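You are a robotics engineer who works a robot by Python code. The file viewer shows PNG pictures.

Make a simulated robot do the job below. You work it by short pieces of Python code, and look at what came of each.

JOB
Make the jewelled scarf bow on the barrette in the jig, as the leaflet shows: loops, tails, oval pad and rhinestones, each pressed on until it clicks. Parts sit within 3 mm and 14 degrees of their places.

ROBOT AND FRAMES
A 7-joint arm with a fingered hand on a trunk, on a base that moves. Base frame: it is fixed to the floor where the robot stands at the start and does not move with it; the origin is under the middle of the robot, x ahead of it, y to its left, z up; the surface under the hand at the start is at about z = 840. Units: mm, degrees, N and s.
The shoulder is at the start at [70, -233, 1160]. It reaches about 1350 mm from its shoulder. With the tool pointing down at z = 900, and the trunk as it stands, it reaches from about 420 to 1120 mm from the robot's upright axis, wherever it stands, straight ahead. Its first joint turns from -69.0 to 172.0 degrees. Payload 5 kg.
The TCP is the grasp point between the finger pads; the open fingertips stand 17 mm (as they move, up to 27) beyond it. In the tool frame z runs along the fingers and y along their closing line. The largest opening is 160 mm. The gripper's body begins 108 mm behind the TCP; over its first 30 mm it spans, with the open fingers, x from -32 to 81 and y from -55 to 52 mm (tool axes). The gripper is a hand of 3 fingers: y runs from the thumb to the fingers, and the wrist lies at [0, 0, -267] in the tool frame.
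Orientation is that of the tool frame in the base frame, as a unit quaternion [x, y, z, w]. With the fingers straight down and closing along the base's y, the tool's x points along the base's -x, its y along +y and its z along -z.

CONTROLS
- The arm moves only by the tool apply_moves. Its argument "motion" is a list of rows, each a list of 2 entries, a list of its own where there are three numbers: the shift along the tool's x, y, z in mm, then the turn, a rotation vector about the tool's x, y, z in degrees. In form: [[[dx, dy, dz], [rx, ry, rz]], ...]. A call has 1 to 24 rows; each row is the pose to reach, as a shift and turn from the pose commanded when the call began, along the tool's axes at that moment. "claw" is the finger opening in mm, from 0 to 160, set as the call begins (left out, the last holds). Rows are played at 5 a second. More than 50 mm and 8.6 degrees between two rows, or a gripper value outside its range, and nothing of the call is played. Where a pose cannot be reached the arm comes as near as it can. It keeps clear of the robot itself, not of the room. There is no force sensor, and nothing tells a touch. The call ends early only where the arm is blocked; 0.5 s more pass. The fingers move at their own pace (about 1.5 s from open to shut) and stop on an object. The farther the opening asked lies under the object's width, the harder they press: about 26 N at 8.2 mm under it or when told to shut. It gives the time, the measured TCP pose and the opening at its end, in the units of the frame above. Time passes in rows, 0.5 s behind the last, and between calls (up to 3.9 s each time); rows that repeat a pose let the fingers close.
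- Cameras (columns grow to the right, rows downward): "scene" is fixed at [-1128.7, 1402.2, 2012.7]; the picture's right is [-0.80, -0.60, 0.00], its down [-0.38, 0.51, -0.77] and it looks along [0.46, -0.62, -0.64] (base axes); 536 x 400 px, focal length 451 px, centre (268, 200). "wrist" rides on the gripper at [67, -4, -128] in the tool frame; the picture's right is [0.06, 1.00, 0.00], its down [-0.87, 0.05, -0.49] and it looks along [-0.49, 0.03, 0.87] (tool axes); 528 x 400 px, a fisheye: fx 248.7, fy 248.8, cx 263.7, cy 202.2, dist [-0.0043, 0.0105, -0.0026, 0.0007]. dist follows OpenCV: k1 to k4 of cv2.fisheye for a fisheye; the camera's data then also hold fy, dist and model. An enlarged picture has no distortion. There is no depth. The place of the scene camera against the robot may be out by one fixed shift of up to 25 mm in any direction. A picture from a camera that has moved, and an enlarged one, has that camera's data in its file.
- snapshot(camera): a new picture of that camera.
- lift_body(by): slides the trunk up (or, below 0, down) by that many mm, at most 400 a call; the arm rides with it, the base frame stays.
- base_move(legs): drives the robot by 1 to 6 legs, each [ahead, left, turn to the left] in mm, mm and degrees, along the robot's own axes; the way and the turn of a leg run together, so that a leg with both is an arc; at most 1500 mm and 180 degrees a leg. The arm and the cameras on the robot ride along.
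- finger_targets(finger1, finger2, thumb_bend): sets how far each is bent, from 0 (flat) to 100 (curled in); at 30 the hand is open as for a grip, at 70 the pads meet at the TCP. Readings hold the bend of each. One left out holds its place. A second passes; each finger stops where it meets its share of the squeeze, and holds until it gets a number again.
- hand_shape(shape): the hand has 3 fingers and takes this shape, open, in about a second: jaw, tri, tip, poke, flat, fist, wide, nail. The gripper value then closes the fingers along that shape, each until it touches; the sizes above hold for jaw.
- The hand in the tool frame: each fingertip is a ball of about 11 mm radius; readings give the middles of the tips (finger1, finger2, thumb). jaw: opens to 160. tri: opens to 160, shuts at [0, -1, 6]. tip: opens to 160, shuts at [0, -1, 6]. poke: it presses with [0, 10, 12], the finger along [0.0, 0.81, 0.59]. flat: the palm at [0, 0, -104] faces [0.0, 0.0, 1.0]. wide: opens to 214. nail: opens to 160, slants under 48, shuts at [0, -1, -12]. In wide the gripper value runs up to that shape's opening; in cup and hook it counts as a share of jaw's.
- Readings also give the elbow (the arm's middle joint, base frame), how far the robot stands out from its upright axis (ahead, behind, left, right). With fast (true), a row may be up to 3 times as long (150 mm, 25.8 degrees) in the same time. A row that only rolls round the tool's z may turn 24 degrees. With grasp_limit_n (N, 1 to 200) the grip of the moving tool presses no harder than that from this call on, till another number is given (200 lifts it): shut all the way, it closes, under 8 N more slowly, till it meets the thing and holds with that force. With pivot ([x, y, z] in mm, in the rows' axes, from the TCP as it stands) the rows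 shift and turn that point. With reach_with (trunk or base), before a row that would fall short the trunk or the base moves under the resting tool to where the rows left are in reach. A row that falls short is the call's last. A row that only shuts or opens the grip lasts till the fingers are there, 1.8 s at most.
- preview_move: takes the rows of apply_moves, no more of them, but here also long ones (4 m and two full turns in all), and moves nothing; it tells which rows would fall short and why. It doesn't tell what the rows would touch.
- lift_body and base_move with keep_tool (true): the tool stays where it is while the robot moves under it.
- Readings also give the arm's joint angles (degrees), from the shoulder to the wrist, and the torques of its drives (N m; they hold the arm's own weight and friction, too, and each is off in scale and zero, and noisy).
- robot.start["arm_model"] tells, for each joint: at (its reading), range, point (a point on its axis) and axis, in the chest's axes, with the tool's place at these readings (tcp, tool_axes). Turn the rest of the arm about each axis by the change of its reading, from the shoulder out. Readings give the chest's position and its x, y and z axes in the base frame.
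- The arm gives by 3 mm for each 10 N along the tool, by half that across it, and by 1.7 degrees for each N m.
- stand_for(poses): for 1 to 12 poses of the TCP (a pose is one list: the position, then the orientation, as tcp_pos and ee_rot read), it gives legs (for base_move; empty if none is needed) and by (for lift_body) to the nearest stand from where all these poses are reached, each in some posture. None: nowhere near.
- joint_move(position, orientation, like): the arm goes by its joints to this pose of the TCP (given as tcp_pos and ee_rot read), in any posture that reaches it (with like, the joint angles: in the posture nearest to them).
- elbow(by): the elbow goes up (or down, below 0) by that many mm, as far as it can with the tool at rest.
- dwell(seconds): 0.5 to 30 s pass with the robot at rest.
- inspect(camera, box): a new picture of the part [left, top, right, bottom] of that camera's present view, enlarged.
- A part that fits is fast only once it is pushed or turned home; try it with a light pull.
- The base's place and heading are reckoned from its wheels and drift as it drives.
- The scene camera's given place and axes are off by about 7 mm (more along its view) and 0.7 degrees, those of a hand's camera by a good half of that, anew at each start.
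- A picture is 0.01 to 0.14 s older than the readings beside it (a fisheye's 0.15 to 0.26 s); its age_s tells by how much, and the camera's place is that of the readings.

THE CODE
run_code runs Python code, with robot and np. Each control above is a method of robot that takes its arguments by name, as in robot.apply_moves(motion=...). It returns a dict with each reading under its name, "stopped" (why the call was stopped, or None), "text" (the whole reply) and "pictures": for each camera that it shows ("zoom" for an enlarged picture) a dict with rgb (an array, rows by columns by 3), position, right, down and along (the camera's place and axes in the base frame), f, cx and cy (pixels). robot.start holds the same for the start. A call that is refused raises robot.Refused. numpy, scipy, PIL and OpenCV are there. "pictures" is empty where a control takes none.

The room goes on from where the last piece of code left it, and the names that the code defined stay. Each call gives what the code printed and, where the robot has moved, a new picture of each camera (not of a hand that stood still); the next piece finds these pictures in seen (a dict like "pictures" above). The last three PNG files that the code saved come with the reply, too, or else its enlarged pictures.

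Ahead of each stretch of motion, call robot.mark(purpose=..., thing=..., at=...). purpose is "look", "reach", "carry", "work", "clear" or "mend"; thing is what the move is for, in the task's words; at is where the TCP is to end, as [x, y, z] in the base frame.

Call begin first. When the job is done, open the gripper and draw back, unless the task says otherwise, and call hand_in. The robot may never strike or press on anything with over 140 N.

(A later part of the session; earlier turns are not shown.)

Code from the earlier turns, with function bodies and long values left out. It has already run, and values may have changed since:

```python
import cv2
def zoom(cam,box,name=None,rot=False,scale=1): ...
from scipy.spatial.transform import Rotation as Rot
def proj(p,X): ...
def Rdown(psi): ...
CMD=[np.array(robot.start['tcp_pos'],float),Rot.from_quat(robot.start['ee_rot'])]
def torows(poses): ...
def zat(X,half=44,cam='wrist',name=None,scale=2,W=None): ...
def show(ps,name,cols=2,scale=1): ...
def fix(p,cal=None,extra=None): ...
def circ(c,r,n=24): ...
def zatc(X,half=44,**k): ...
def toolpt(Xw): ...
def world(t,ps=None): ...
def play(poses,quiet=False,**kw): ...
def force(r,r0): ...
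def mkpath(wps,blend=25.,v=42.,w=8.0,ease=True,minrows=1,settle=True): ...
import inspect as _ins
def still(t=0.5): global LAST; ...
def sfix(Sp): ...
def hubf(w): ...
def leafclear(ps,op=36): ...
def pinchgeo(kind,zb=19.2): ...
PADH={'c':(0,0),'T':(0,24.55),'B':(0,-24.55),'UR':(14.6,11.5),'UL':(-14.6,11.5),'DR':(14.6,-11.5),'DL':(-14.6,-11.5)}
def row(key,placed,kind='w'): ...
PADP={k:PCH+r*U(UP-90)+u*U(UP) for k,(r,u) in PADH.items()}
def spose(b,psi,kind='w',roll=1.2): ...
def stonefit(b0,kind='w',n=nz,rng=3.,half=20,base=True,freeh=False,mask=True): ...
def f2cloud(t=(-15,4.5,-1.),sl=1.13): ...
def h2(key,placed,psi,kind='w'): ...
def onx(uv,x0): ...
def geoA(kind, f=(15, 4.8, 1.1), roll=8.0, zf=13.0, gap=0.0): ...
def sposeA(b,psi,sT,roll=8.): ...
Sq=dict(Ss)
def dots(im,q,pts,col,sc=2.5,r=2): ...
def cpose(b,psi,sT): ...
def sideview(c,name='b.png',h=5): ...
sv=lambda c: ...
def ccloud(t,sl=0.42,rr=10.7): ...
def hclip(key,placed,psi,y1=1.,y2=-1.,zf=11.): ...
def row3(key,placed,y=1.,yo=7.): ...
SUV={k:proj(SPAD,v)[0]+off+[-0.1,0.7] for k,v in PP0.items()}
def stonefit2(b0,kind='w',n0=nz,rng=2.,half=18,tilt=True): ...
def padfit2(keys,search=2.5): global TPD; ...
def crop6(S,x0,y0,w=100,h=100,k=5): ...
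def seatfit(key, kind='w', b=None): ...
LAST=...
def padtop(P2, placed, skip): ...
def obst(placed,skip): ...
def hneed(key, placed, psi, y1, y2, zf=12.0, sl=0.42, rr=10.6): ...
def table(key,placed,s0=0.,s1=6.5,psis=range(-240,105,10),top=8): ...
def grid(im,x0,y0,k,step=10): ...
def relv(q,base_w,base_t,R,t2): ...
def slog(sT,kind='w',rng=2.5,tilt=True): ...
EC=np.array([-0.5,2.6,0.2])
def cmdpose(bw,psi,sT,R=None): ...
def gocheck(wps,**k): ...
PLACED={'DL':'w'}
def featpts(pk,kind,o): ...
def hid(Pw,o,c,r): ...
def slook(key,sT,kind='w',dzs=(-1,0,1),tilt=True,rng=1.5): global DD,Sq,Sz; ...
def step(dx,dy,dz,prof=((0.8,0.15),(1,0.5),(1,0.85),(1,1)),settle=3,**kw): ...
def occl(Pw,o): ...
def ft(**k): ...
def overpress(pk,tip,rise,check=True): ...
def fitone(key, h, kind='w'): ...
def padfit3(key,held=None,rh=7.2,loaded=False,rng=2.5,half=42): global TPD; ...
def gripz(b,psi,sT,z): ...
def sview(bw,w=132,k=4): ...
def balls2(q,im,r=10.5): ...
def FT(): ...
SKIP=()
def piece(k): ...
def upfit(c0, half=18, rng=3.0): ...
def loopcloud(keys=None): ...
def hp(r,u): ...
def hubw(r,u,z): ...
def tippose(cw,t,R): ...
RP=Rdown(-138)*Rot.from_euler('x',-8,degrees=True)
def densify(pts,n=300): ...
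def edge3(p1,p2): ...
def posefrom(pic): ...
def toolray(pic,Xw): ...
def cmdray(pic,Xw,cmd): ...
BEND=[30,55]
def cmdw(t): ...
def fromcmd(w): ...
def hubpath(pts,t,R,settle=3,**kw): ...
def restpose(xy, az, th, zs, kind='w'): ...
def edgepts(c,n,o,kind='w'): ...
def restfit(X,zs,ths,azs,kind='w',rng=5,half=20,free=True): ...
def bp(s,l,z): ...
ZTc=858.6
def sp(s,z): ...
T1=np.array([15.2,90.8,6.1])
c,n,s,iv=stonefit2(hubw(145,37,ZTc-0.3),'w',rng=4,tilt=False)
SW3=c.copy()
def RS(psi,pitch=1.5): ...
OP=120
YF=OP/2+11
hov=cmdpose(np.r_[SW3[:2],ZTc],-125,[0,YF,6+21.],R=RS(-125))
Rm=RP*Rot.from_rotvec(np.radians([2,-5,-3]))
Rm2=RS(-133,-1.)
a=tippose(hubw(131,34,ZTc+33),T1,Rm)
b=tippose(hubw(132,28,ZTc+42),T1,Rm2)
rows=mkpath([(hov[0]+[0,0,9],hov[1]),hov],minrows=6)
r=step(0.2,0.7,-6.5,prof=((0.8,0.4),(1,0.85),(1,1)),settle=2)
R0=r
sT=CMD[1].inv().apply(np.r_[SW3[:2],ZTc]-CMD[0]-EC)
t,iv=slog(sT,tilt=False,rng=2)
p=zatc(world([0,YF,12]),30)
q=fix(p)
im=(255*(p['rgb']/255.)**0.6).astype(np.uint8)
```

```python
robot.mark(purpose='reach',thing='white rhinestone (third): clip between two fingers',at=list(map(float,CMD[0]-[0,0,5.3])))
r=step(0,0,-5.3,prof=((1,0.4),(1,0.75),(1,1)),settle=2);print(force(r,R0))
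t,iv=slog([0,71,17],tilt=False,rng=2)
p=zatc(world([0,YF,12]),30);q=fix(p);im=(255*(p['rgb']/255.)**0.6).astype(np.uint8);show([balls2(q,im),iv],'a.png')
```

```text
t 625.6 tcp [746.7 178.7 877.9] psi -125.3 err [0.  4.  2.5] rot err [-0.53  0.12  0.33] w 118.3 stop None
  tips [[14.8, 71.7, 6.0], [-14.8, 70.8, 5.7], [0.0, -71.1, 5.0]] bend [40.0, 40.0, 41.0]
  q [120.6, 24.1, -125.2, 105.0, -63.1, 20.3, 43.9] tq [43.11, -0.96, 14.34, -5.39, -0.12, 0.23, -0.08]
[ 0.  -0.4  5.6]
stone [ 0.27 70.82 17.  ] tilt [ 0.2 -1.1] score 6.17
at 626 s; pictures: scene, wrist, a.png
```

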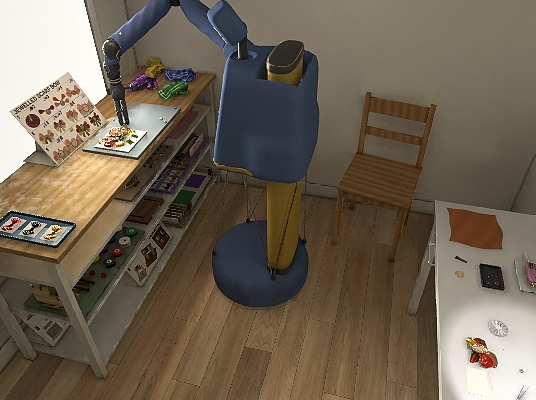

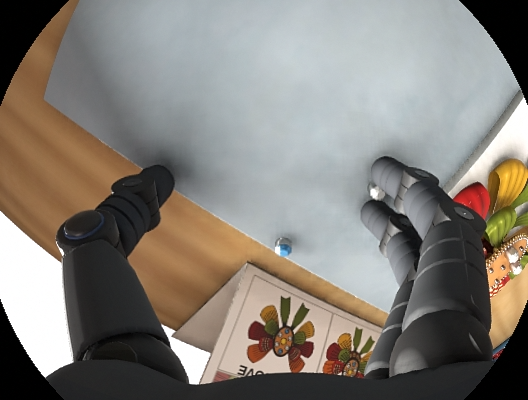

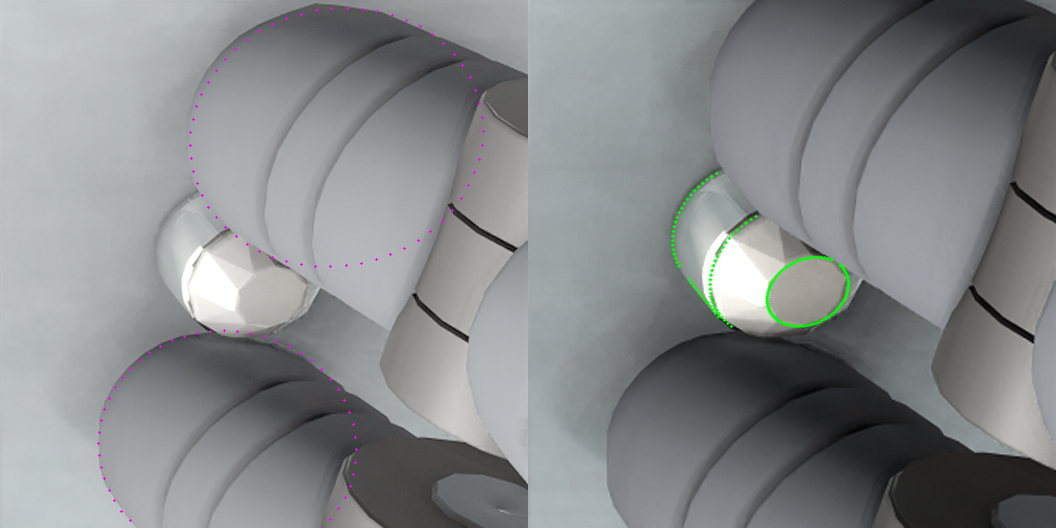

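```python
p0,Rc=CMD[0].copy(),CMD[1]
r=play([(p0-[0,0,1.2],Rc),(p0-[0,0,1.25],Rc)]);print(force(r,R0))
t,iv0=slog([0,71,17],tilt=False,rng=2)
robot.mark(purpose='carry',thing='white rhinestone (third): lift',at=list(map(float,p0+[0,0,7])))
r=play([(p0+[0,0,1.5],Rc),(p0+[0,0,4],Rc),(p0+[0,0,7],Rc),(p0+[0,0,7.002],Rc),(p0+[0,0,7.004],Rc)]);print(force(r,R0))
t,iv=slog([0,71,17],tilt=True,rng=2)
show([iv0,iv],'a.png')
```

```text
t 626.2 tcp [747.  177.6 877.2] psi -125.2 err [0.3 2.9 3. ] rot err [-0.89  0.06  0.23] w 119.4 stop None
  tips [[14.8, 71.7, 6.0], [-14.8, 70.8, 5.7], [0.0, -71.1, 5.0]] bend [40.0, 40.0, 40.0]
  q [120.4, 24.3, -125.2, 104.9, -63.0, 20.5, 43.8] tq [42.26, -1.87, 11.93, -5.65, -0.26, -0.02, 0.11]
[-0.9  0.3  7.9]
stone [ 0.24 70.8  17.  ] tilt [ 0.1 -0.7] score 6.19
t 627.5 tcp [745.7 177.5 881.9] psi -125.2 err [-1.   2.8 -0.5] rot err [0.09 0.18 0.23] w 119.5 stop None
  tips [[14.8, 71.7, 6.0], [-14.5, 69.3, 6.1], [0.9, -71.7, 5.0]] bend [40.0, 40.0, 40.0]
  q [120.9, 24.0, -125.0, 105.3, -63.5, 20.2, 44.1] tq [48.11, -1.36, 14.62, -5.86, -0.43, 0.15, 0.13]
[ 0.3  0.5 -0.5]
stone [ 0.59 70.23 17.02] tilt [ 0.9 -1.5] score 6.58
at 628 s; pictures: scene, wrist, a.png
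```

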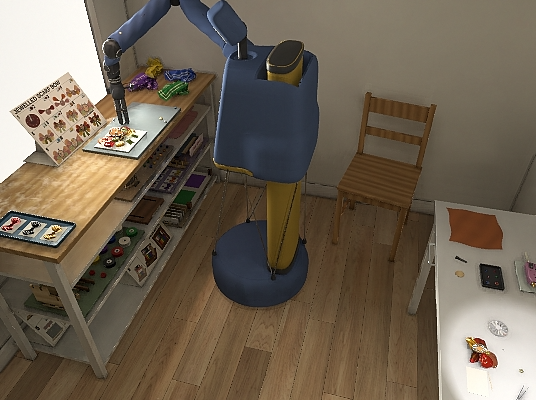

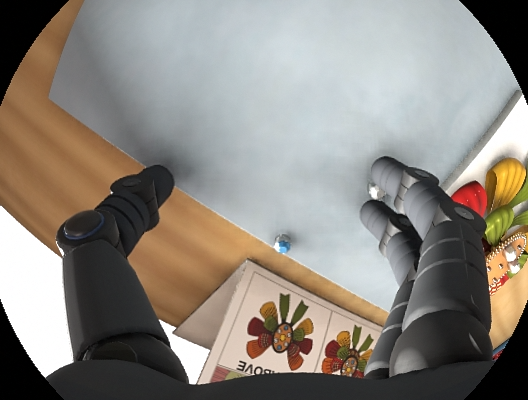

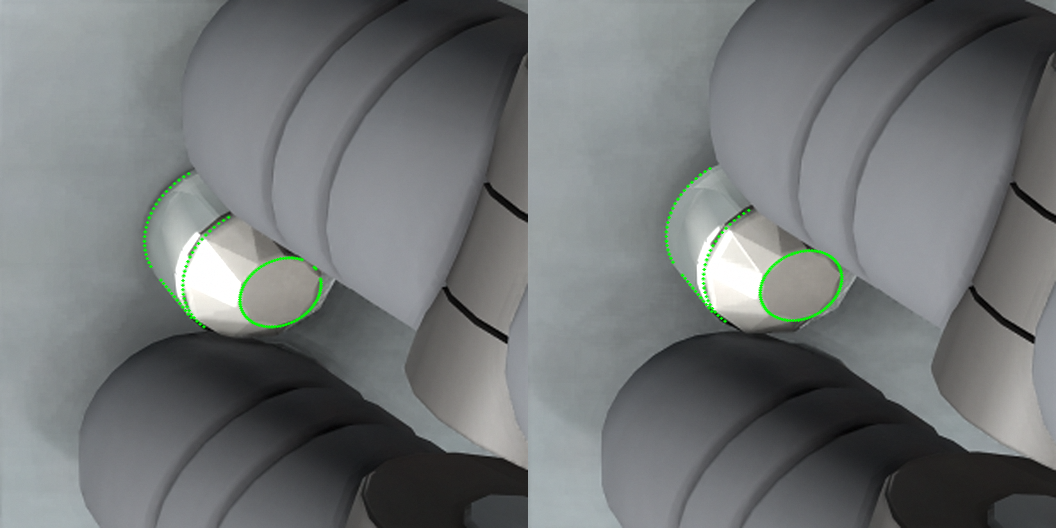

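```python
still(1.5);print(LAST['fingertips'],LAST['bend'])
t,iv2=slog([0.5,70.3,17],tilt=True,rng=1.5)
show([iv,iv2],'a.png')
```

```text
[[14.8, 71.7, 6.0], [-14.7, 70.9, 6.6], [0.9, -71.7, 5.0]] [40.0, 40.0, 40.0]
stone [ 1.09 70.46 17.  ] tilt [-1.3 -2.3] score 6.42
at 629 s; pictures: scene, wrist, a.png
```

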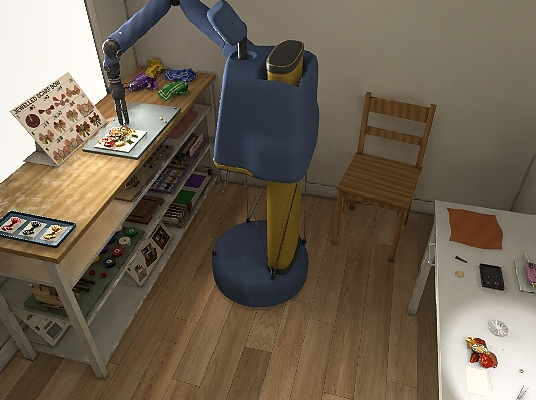

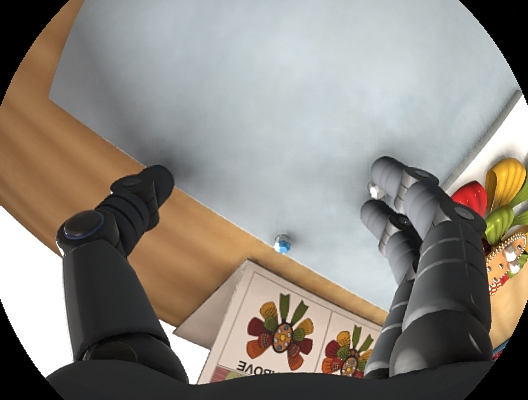

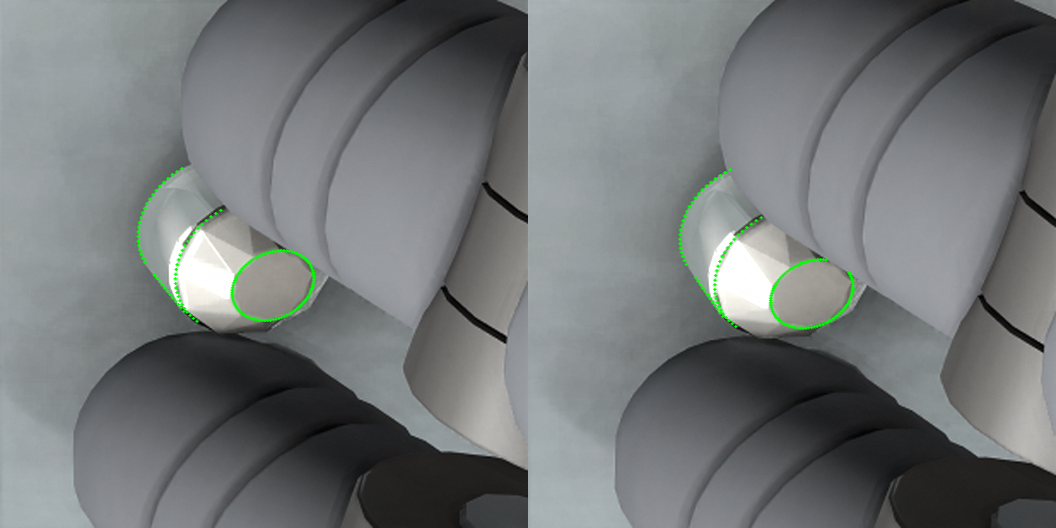

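```python
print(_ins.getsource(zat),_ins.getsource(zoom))
BOX=[358,172,398,212]
def crop(box=BOX):return robot.inspect(camera='wrist',box=box)['pictures']['zoom']['rgb']
A=crop();still(1.5);B=crop()
def shift(A,B,roi):
    x0,y0,x1,y1=roi;a=cv2.GaussianBlur(cv2.cvtColor(A,cv2.COLOR_RGB2GRAY).astype(np.float32),(0,0),1.5);b=cv2.GaussianBlur(cv2.cvtColor(B,cv2.COLOR_RGB2GRAY).astype(np.float32),(0,0),1.5)
    m=np.zeros(a.shape,np.uint8);m[y0:y1,x0:x1]=1;W=np.eye(2,3,dtype=np.float32)
    cc,W=cv2.findTransformECC(a,b,W,cv2.MOTION_TRANSLATION,(3,100,1e-6),m,1);return np.round(W[:,2],2),round(cc,3)
print(A.shape,LAST['fingertips'])
show([A,B,np.clip(128+3*(B.astype(int)-A),0,255).astype(np.uint8)],'a.png',cols=3)
```

```text
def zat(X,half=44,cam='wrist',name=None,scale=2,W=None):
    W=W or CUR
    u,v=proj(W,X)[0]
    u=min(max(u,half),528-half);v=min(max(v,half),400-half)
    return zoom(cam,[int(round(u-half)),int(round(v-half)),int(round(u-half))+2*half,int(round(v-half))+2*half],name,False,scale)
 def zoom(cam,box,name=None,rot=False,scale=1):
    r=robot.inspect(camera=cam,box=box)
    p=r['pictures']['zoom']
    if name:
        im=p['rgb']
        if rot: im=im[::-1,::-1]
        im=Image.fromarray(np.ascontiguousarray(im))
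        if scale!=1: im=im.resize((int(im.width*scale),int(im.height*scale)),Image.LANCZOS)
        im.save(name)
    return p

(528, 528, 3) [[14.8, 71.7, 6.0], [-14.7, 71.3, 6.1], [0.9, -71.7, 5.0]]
at 631 s; pictures: scene, wrist, a.png
```

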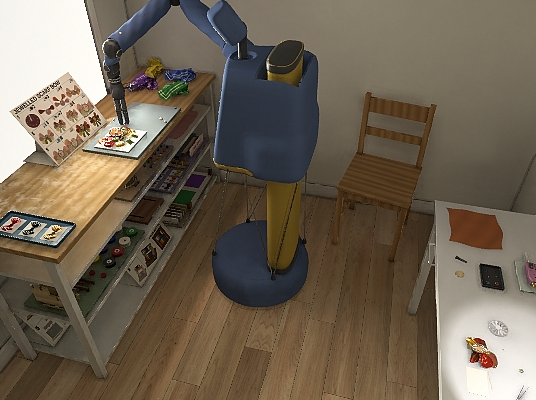

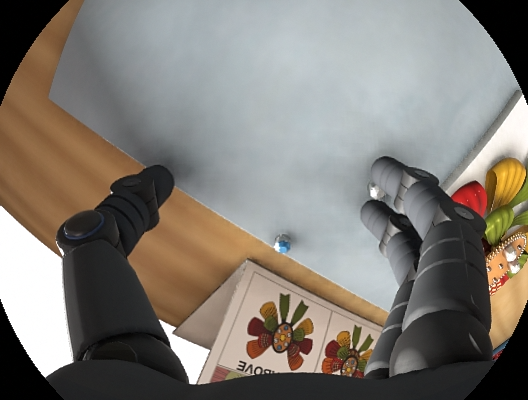

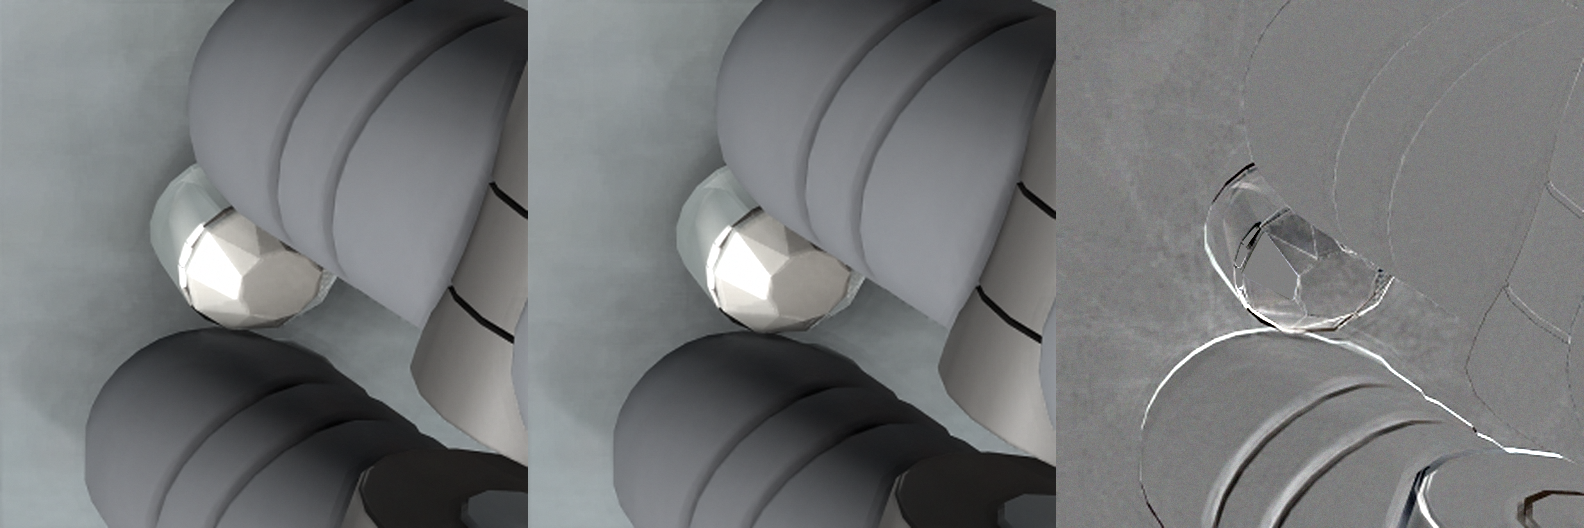

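```python
def gray(A,s=1.5):return cv2.GaussianBlur(cv2.cvtColor(A,cv2.COLOR_RGB2GRAY).astype(np.float32),(0,0),s)
def shift(A,B,roi,m=12):
    x0,y0,x1,y1=roi;a=gray(A);b=gray(B);ga=np.hypot(*np.gradient(a));gb=np.hypot(*np.gradient(b))
    c=cv2.matchTemplate(np.sqrt(gb[y0-m:y1+m,x0-m:x1+m]).astype(np.float32),np.sqrt(ga[y0:y1,x0:x1]).astype(np.float32),cv2.TM_CCOEFF_NORMED);j,i=np.unravel_index(c.argmax(),c.shape)
    sub=lambda l,c_,r:0.5*(l-r)/(l-2*c_+r)
    if 0<i<2*m and 0<j<2*m:return np.round([i-m+sub(c[j,i-1],c[j,i],c[j,i+1]),j-m+sub(c[j-1,i],c[j,i],c[j+1,i])],1)
    return np.array([i-m,j-m])
ROI={'stone':(175,235,300,320),'f1':(190,20,400,150),'f2':(70,345,330,480)}
print({k:shift(A,B,v) for k,v in ROI.items()})
for i in range(4):
    still(1.0);B=crop();print(LAST['time'],{k:shift(A,B,v) for k,v in ROI.items()},LAST['fingertips'][:2],LAST['gripper_width'])
show([A,B,np.clip(128+3*(B.astype(int)-A),0,255).astype(np.uint8)],'a.png',cols=3)
```

```text
{'stone': array([-0.,  1.]), 'f1': array([-0.9,  0.9]), 'f2': array([0.9, 4.2])}
631.9 {'stone': array([-0.4,  4.6]), 'f1': array([1.9, 4. ]), 'f2': array([2.1, 7.1])} [[14.5, 70.0, 5.6], [-14.7, 71.3, 6.1]] 117.7
632.9 {'stone': array([-3.7, -0. ]), 'f1': array([ 1., -0.]), 'f2': array([-7.7,  3.8])} [[14.7, 70.7, 5.9], [-14.8, 69.9, 5.1]] 120.0
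633.9 {'stone': array([-0.1,  0.2]), 'f1': array([1.1, 0.2]), 'f2': array([-0.8,  3.7])} [[14.7, 70.7, 5.9], [-15.1, 71.3, 5.7]] 120.1
634.9 {'stone': array([0. , 0.1]), 'f1': array([1.1, 0.1]), 'f2': array([-0.8,  3.7])} [[14.7, 70.7, 5.9], [-15.1, 71.3, 5.7]] 120.1
at 635 s; pictures: scene, wrist, a.png
```

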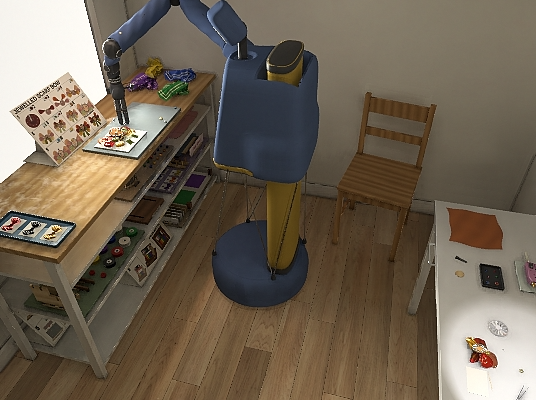

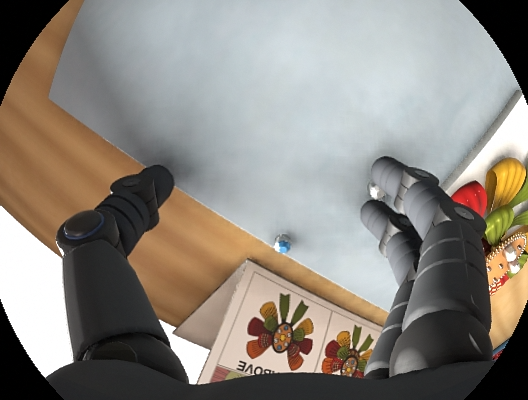

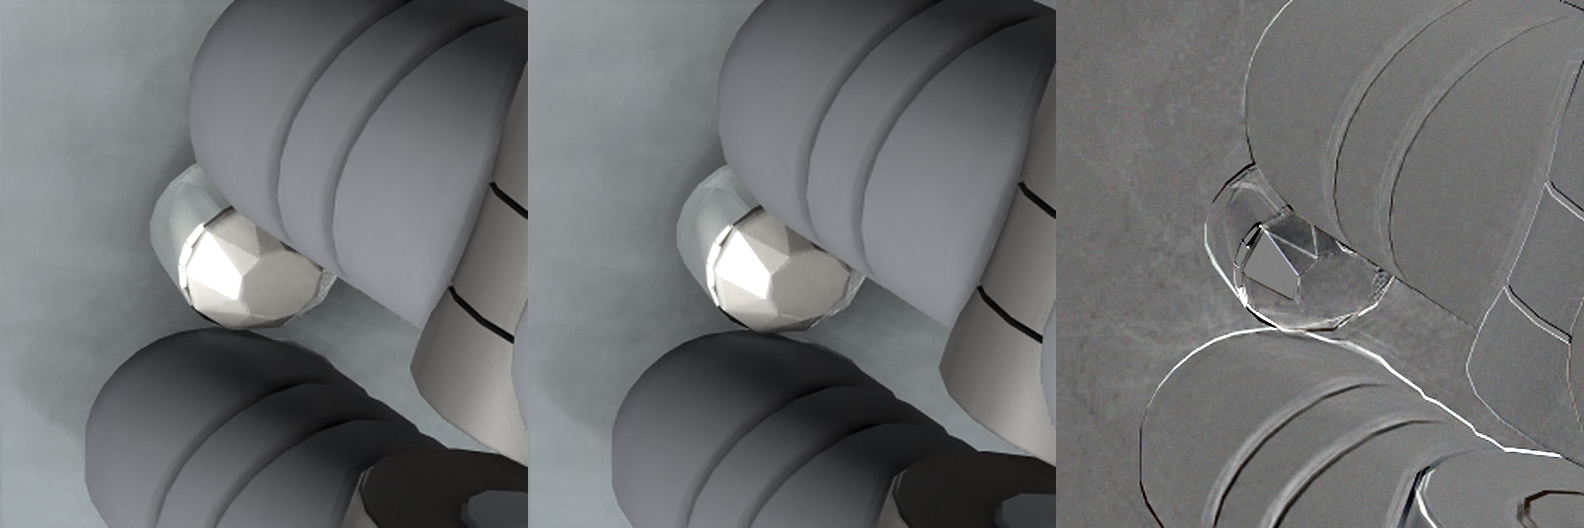

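```python
from scipy.spatial.transform import Slerp
def carry(sT,bw,R1,up=45,land=16,n=24,side=0.3):
    P0=cmdw(sT);P3=np.array(bw,float);P1=P0+[0,0,up]+0.04*(P3-P0)*[1,1,0];P2=P3+[0,0,land]+side*(P0-P3)*[1,1,0]
    u=np.linspace(0,1,400)[:,None];Cv=(1-u)**3*P0+3*u*(1-u)**2*P1+3*u*u*(1-u)*P2+u**3*P3;L=np.r_[0,np.cumsum(np.linalg.norm(np.diff(Cv,axis=0),axis=1))];sl=Slerp([0,1],Rot.concatenate([CMD[1],R1]))
    t=np.arange(1,n+1)/n;s=(1-np.cos(np.pi*t))/2;rows=[]
    for x in s:
        P=np.array([np.interp(x*L[-1],L,Cv[:,k]) for k in range(3)]);y=np.clip((x-0.08)/0.87,0,1);R=sl(y*y*(3-2*y)*0.5+0.5*y);rows.append(cmdpose(P,0,sT,R=R))
    return rows
sT=np.array([0,71,18.8])
rows=carry(sT,PADP['UR']+[0,0,-3.35+8],RS(-90),up=62)
OB=np.vstack([loopcloud()[::2]]+[circ(PADP[k]+[0,0,h],r_,16) for k in PADP for h,r_ in (((8,3),(4.5,6)) if k in PLACED else ((0.6,2),))])
def pathclear(rows,sT,op=120,OB=OB):
    out=[]
    for p,R in rows:
        f=lambda t:p+EC+R.apply(t);d=[np.linalg.norm(OB-f(t),axis=1).min()-r_ for t,r_ in (([15,op/2+11,6],11),([-15,op/2+11,6],11),([0,-op/2-12,5],11),(sT-[0,0,3],6.5))]
        out.append(np.r_[hubf(f(sT)),np.round(d,1),leafclear((p,R),op)])
    return np.array(out)
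np.set_printoptions(suppress=True,linewidth=150);print(pathclear(rows,sT));print(robot.preview_move(motion=torows(rows))['text'])
```

```text
[[142.2  37.  862.7  49.4  44.5 185.1  51.8  43. ]
 [142.   37.  864.7  49.2  44.3 184.9  51.3  44.1]
 [141.5  36.9 868.   48.9  44.1 184.6  50.5  45.8]
 [140.6  36.7 872.4  48.4  43.7 183.9  49.4  48.3]
 [138.9  36.3 877.9  47.7  42.9 182.3  47.9  50.5]
 [136.1  35.7 884.1  46.9  41.8 179.6  46.1  52.3]
 [132.   34.9 890.6  45.7  40.3 175.5  43.7  53.7]
 [126.3  33.7 897.   44.1  38.4 169.9  40.9  54.6]
 [119.2  32.3 902.7  42.1  36.3 162.7  37.8  54.8]
 [110.8  30.5 907.5  39.9  34.5 154.2  34.7  54.3]
 [101.6  28.7 911.3  37.7  33.4 144.9  32.1  53.3]
 [ 91.8  26.6 914.   36.   30.  135.2  30.6  51.8]
 [ 81.8  24.6 915.7  35.   24.9 125.5  27.6  50.1]
 [ 71.9  22.6 916.5  32.2  21.6 116.4  21.4  48.4]
 [ 62.3  20.6 916.7  27.   20.1 108.3  16.8  46.9]
 [ 53.3  18.7 916.2  22.9  20.5 101.3  14.4  45.6]
 [ 44.9  17.  915.3  20.   19.4  95.4  14.2  44.5]
 [ 37.4  15.5 914.   18.4  14.7  90.7  14.1  43.7]
 [ 30.8  14.1 912.6  17.7  11.8  86.9  11.6  43. ]
 [ 25.4  13.  911.1  17.   10.3  84.    6.7  42.5]
 [ 21.1  12.1 909.8  14.5   9.2  81.8   3.4  42.2]
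 [ 18.   11.5 908.6  11.7   7.8  80.1   1.6  42.2]
 [ 16.2  11.1 907.9  10.1   7.1  79.1   0.9  42.1]
 [ 15.6  11.  907.6   9.6   6.8  78.7   0.8  42.1]]
every row is in reach
fingertips at the last pose, as now bent (base frame): [[617.0, 311.0, 920.0], [617.0, 341.0, 920.0], [760.0, 326.0, 925.0]]
at 635 s; pictures: scene, wrist
```

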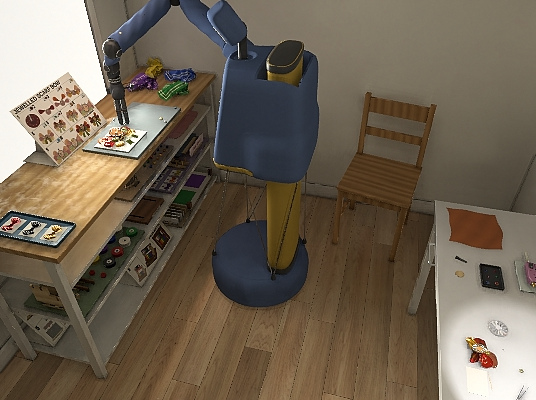

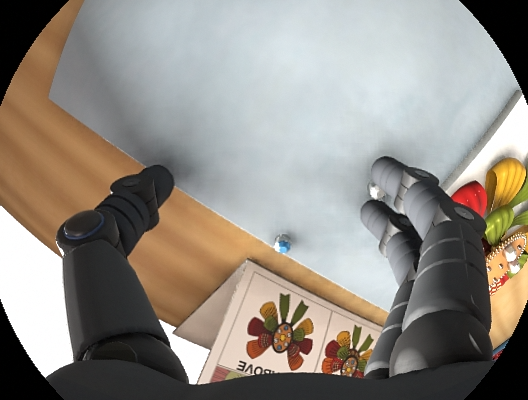

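```python
robot.mark(purpose='carry',thing='white rhinestone (third) to upper right pad peg',at=list(map(float,rows[-1][0])))
r=play(rows);B=crop();print({k:shift(A,B,v) for k,v in ROI.items()})
print(SKIP);SKIP=[]
tS,nS=slook('UR',[0,71,18.8])
```

```text
t 640.1 tcp [688.9 325.7 927.6] psi -90.2 err [ 0.7  2.6 -0.5] rot err [-0.12 -0.08  0.16] w 120.0 stop None
  tips [[14.5, 69.0, 5.6], [-15.9, 70.9, 6.2], [0.9, -71.7, 5.0]] bend [40.0, 40.0, 40.0]
  q [123.3, 10.0, -122.1, 98.7, -60.4, 27.1, 18.4] tq [47.82, 3.91, 14.02, -8.38, -0.28, -0.04, -0.11]
{'stone': array([1.2, 4.1]), 'f1': array([-5. ,  0.9]), 'f2': array([12, 11])}
()
pad fit [ 1.01  0.95 -0.35  0.04] score 6.16 83 pts; UR peg in tool [ 1.34 69.92 22.82]
stone base [-0.57 71.6  18.79] axis (tool x,y) [1.2 0.8] 6.6
-1 base minus seat (tool x, tool y, up) [-2.36  2.28  6.35]
0 base minus seat (tool x, tool y, up) [-1.9   1.77  7.35]
1 base minus seat (tool x, tool y, up) [-1.45  1.25  8.35]
at 641 s; pictures: scene, wrist, b.png, a.png
```

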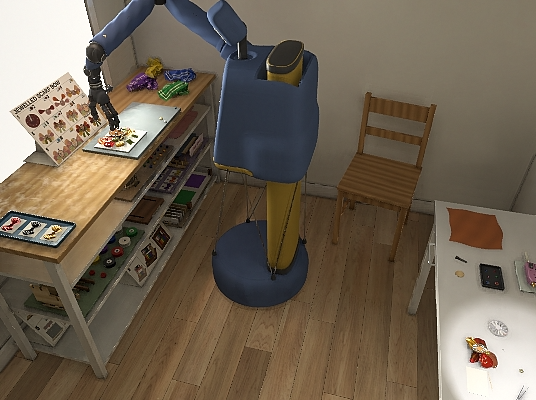

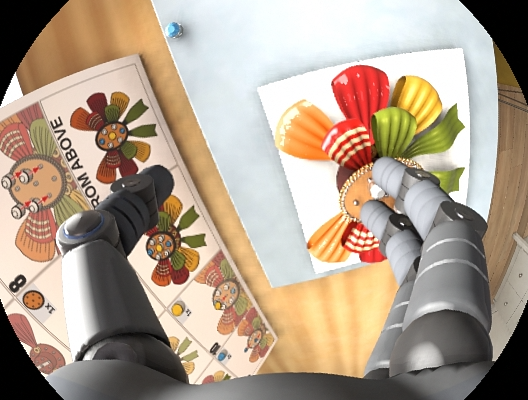

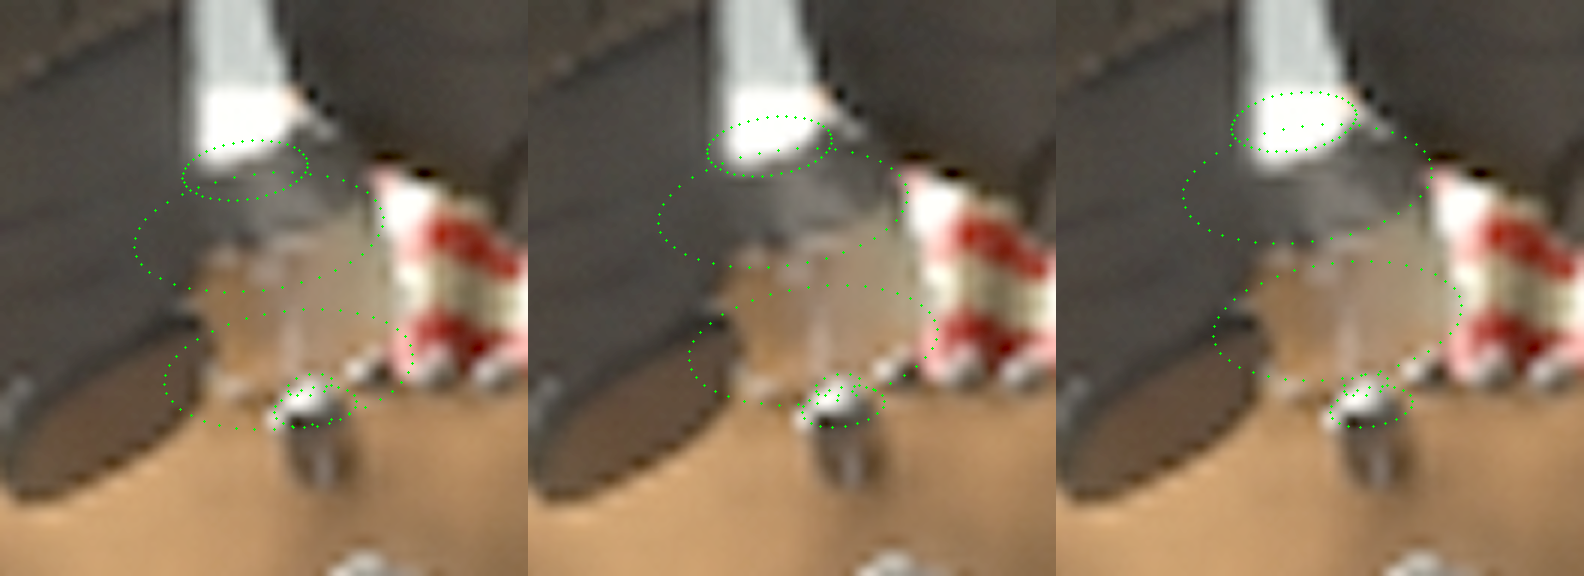

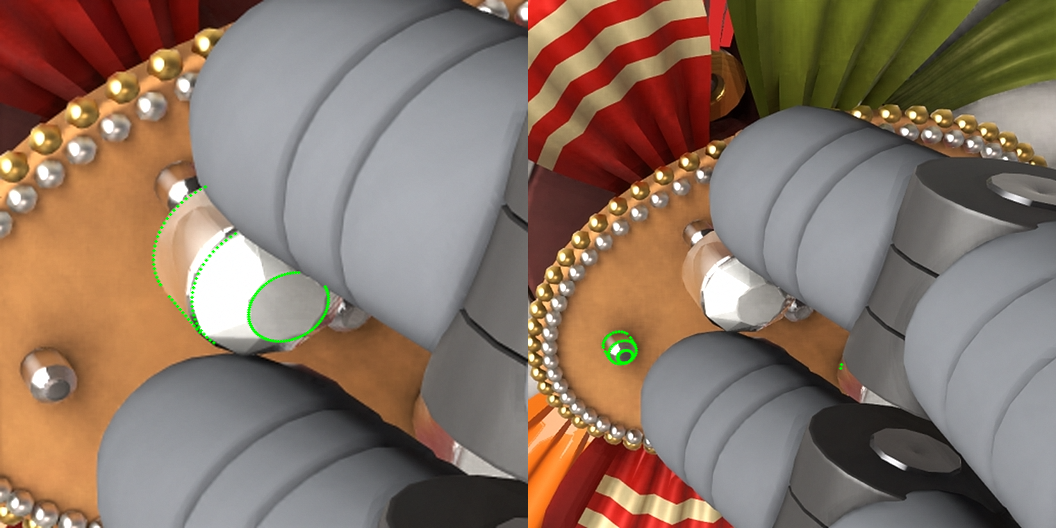

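```python
R0=LAST;C0=crop()
r=step(1.85,-1.7,-4.9,prof=((0.6,0.1),(1,0.3),(1,0.6),(1,0.85),(1,1)),settle=2);print(force(r,R0))
B=crop();print({k:shift(C0,B,v) for k,v in ROI.items()})
tS,nS=slook('UR',[-0.5,71.5,18.8])
```

```text
t 642.7 tcp [689.6 325.1 922.1] psi -90.2 err [-0.3  3.8 -1.1] rot err [-0.12 -0.24  0.17] w 120.8 stop None
  tips [[14.4, 70.9, 8.1], [-15.9, 70.9, 6.2], [0.9, -71.7, 5.0]] bend [40.0, 40.0, 40.0]
  q [123.0, 10.2, -122.3, 98.8, -60.3, 26.7, 18.2] tq [49.3, 3.47, 13.15, -7.85, -0.27, 0.11, 0.11]
[ 0.7  0.1 -1.3]
{'stone': array([-6.5, -2.3]), 'f1': array([-12, -12]), 'f2': array([ 3.3, -0.7])}
pad fit [ 0.53  0.9  -0.2   0.01] score 6.52 42 pts; UR peg in tool [-0.54 72.05 18.02]
stone base [-0.17 71.15 18.81] axis (tool x,y) [ 0.9 -1.6] 6.28
-1 base minus seat (tool x, tool y, up) [-0.08 -0.41  1.58]
0 base minus seat (tool x, tool y, up) [ 0.36 -0.92  2.58]
1 base minus seat (tool x, tool y, up) [ 0.81 -1.43  3.58]
at 643 s; pictures: scene, wrist, b.png, a.png
```

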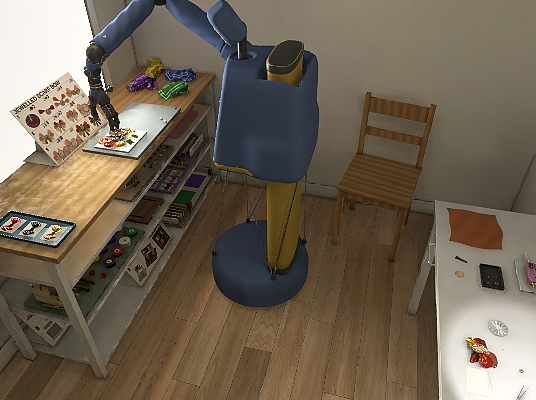

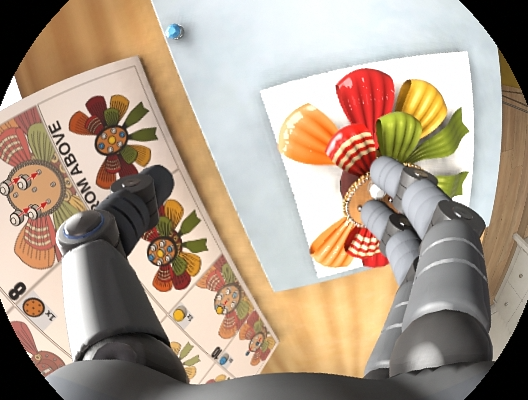

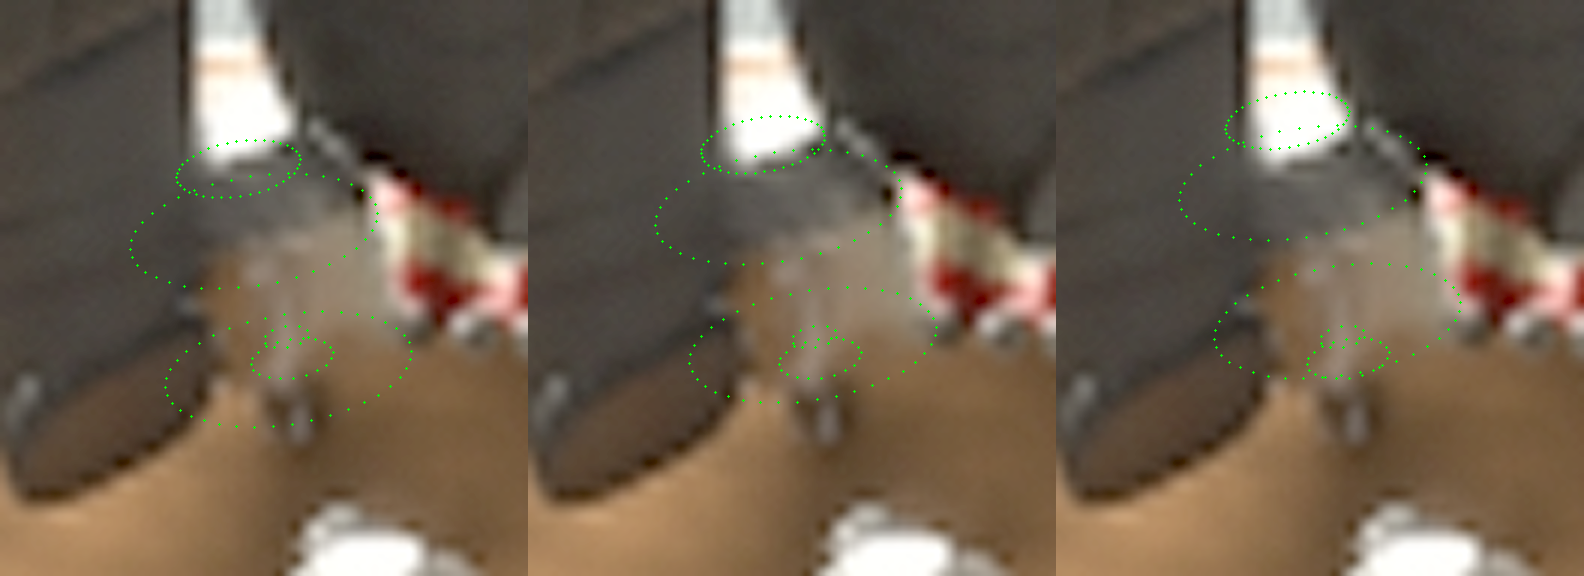

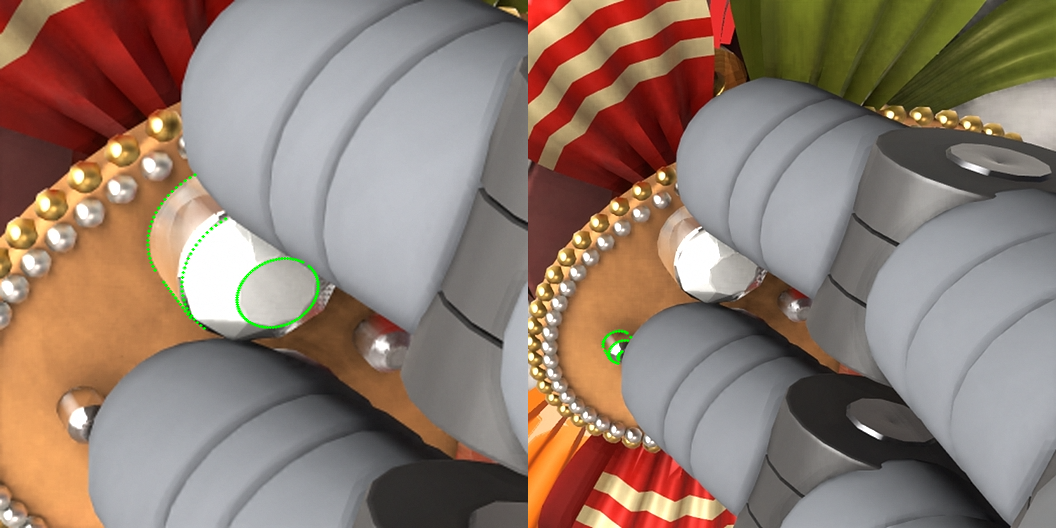

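```python
robot.mark(purpose='clear',thing='white rhinestone (third): let go on its peg',at=list(map(float,CMD[0])))
r=ft(finger1=42.8,finger2=37.2)
p=zatc(world([0,YF,14]),24);S=zoom('scene',[110,127,126,143]);u,v=proj(Sq,TPD['UR'])[0];x0,y0=int(u)-44,int(v)-52
im=cv2.resize(S['rgb'][y0:y0+88,x0:x0+88],None,fx=6,fy=6,interpolation=cv2.INTER_CUBIC);im=(255*(im/255.)**0.6).astype(np.uint8)
show([p['rgb'],im],'a.png')
```

```text
t 643.9 tcp [689.6 325.1 922.1] psi -90.2 err [-0.3  3.8 -1.1] rot err [-0.12 -0.24  0.17] w 123.2 stop None
  tips [[15.4, 66.0, 6.1], [-14.9, 77.2, 5.8], [0.9, -71.7, 5.0]] bend [42.0, 37.0, 40.0]
  q [123.0, 10.2, -122.3, 98.8, -60.3, 26.7, 18.2] tq [47.11, 3.29, 14.23, -9.0, -0.35, 0.07, -0.03]
at 644 s; pictures: scene, wrist, a.png
```

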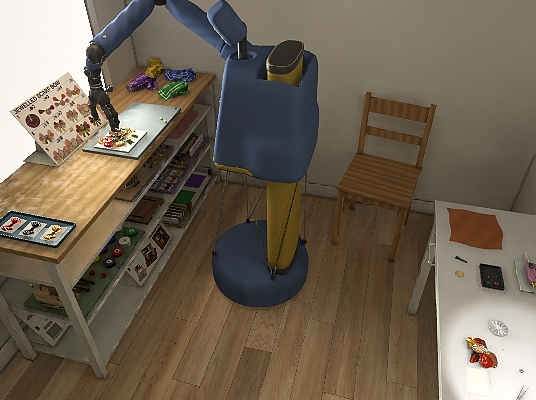

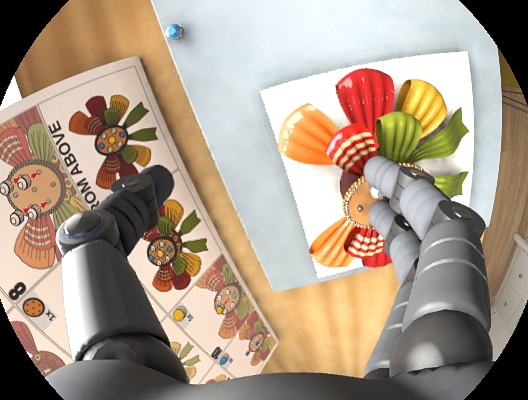

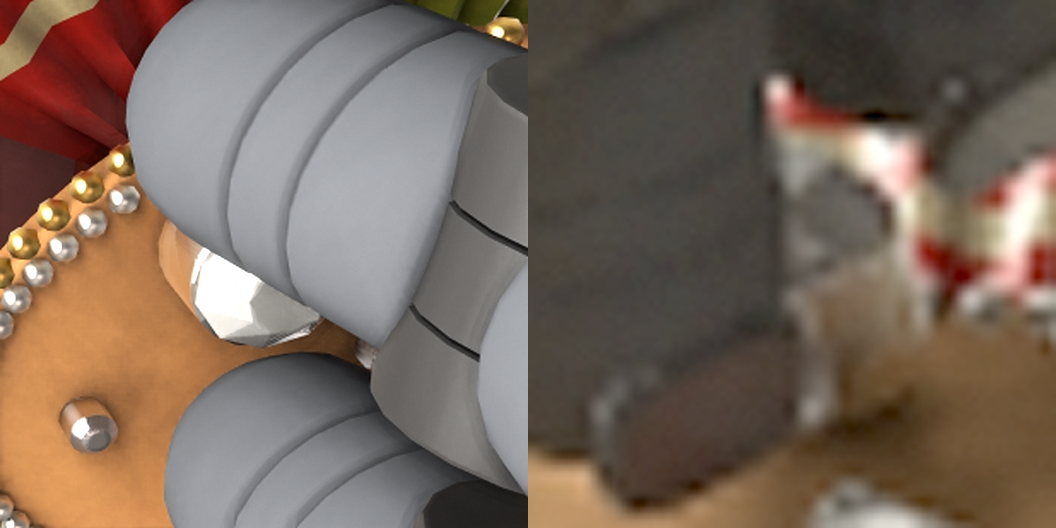

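```python
rows=overpress([-0.54,71.75],[-14.9,76.8],11.5)
robot.mark(purpose='reach',thing='white rhinestone (third): fingertip over it',at=list(map(float,rows[-1][0])))
r=play(rows[:-1]);R0=r
ip=padfit3('UR',held=fromcmd(PADP['UR']-[0,0,2]));h,iv=seatfit('UR')
def scrop(key,w=88,k=6,dv=-8):
    S=zoom('scene',[110,127,126,143]);u,v=proj(sfix(S),PADP[key])[0] if key not in SUV else SUV[key];x0,y0=int(u)-w//2,int(v)-w//2+dv
    im=cv2.resize(S['rgb'][y0:y0+w,x0:x0+w],None,fx=k,fy=k,interpolation=cv2.INTER_CUBIC);return (255*(im/255.)**0.6).astype(np.uint8)
SC0=scrop('UR');show([ip,iv,SC0],'a.png',cols=3);print(SUV)
```

```text
t 645.6 tcp [694.  309.4 935.5] psi -90.2 err [-0.9  2.5  0.8] rot err [-0.12 -0.24  0.17] w 123.6 stop None
  tips [[15.4, 66.0, 6.1], [-14.9, 77.2, 5.8], [0.9, -71.7, 5.0]] bend [42.0, 37.0, 40.0]
  q [123.9, 11.7, -122.3, 99.6, -60.9, 27.2, 17.3] tq [46.6, 4.03, 13.96, -9.79, -0.08, 0.03, -0.05]
pad fit [ 0.83  0.34 -0.37 -0.13] score 6.15 87 pts; UR peg in tool [-14.23  77.06  29.21]
UR height over seat 3.1 score 5.85 median 3.42
{'c': array([234.47364771, 150.11572831]), 'T': array([161.24326528, 139.25514413]), 'B': array([308.03760139, 161.02578346]), 'UR': array([225.17336018, 121.12669595]), 'UL': array([174.83171722, 169.15856892]), 'DR': array([293.64533913, 131.2230285 ]), 'DL': array([243.8878445 , 179.45981625])}
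at 646 s; pictures: scene, wrist, a.png
```

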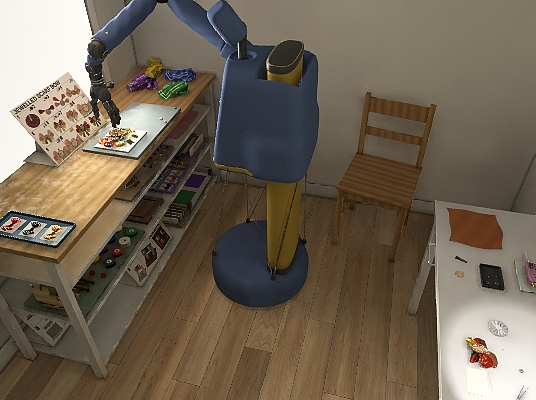

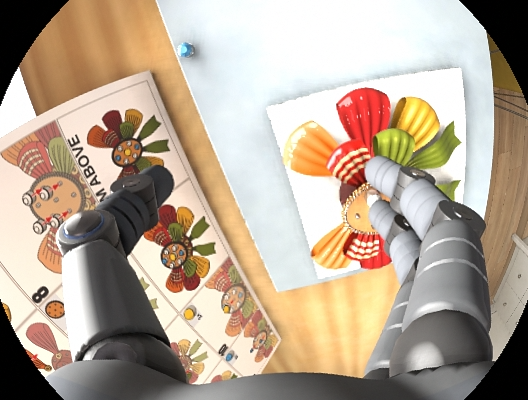

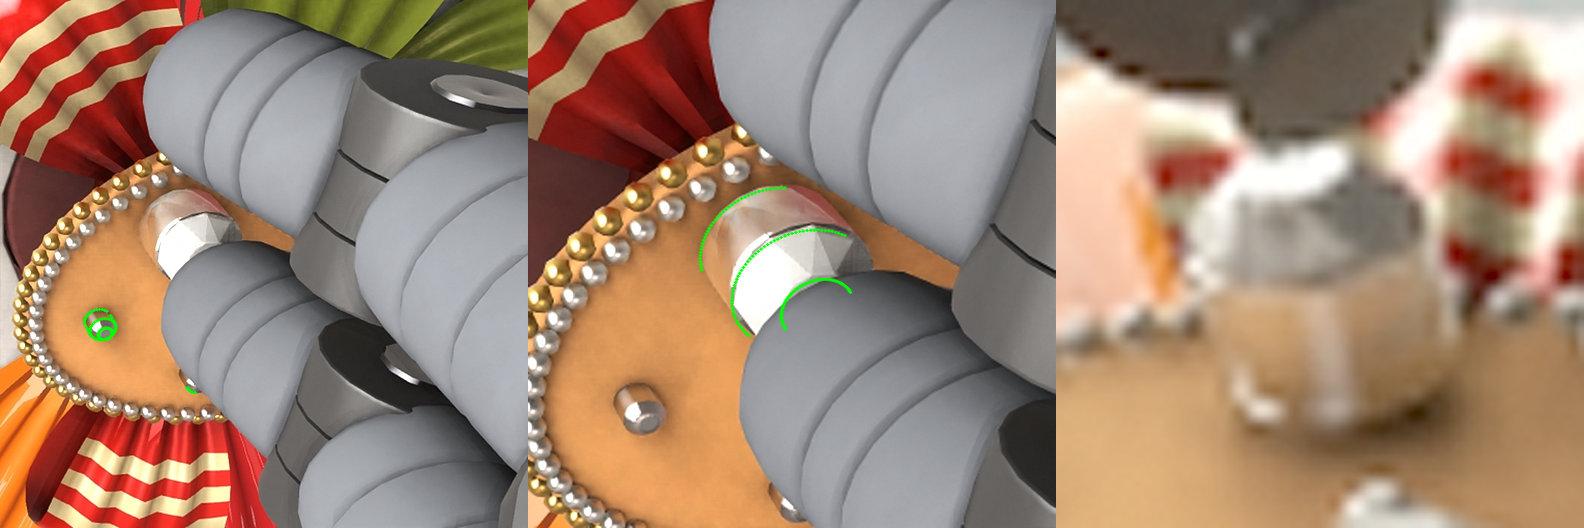

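```python
robot.mark(purpose='work',thing='white rhinestone (third): press until it clicks',at=list(map(float,CMD[0]-[0,0,10.5])))
r=step(0.5,-0.4,-10.5,prof=((1,0.25),(1,0.5),(1,0.75),(1,1)),settle=2);print(force(r,R0))
SC1=scrop('UR');p=zatc(fromcmd(PADP['UR']+[0,0,6]),22)
show([p['rgb'],SC0,SC1],'a.png',cols=3)
```

```text
t 647.3 tcp [694.3 309.5 926.6] psi -90.2 err [-1.   3.1  2.4] rot err [-0.77 -0.24  0.17] w 123.7 stop None
  tips [[15.4, 66.0, 6.1], [-15.0, 76.8, 6.4], [0.9, -71.7, 5.0]] bend [42.0, 37.0, 40.0]
  q [123.1, 11.9, -122.3, 99.4, -60.6, 27.0, 17.0] tq [44.09, 2.01, 12.4, -9.15, -0.27, -0.15, 0.11]
[-0.5  0.3  4.1]
at 647 s; pictures: scene, wrist, a.png
```

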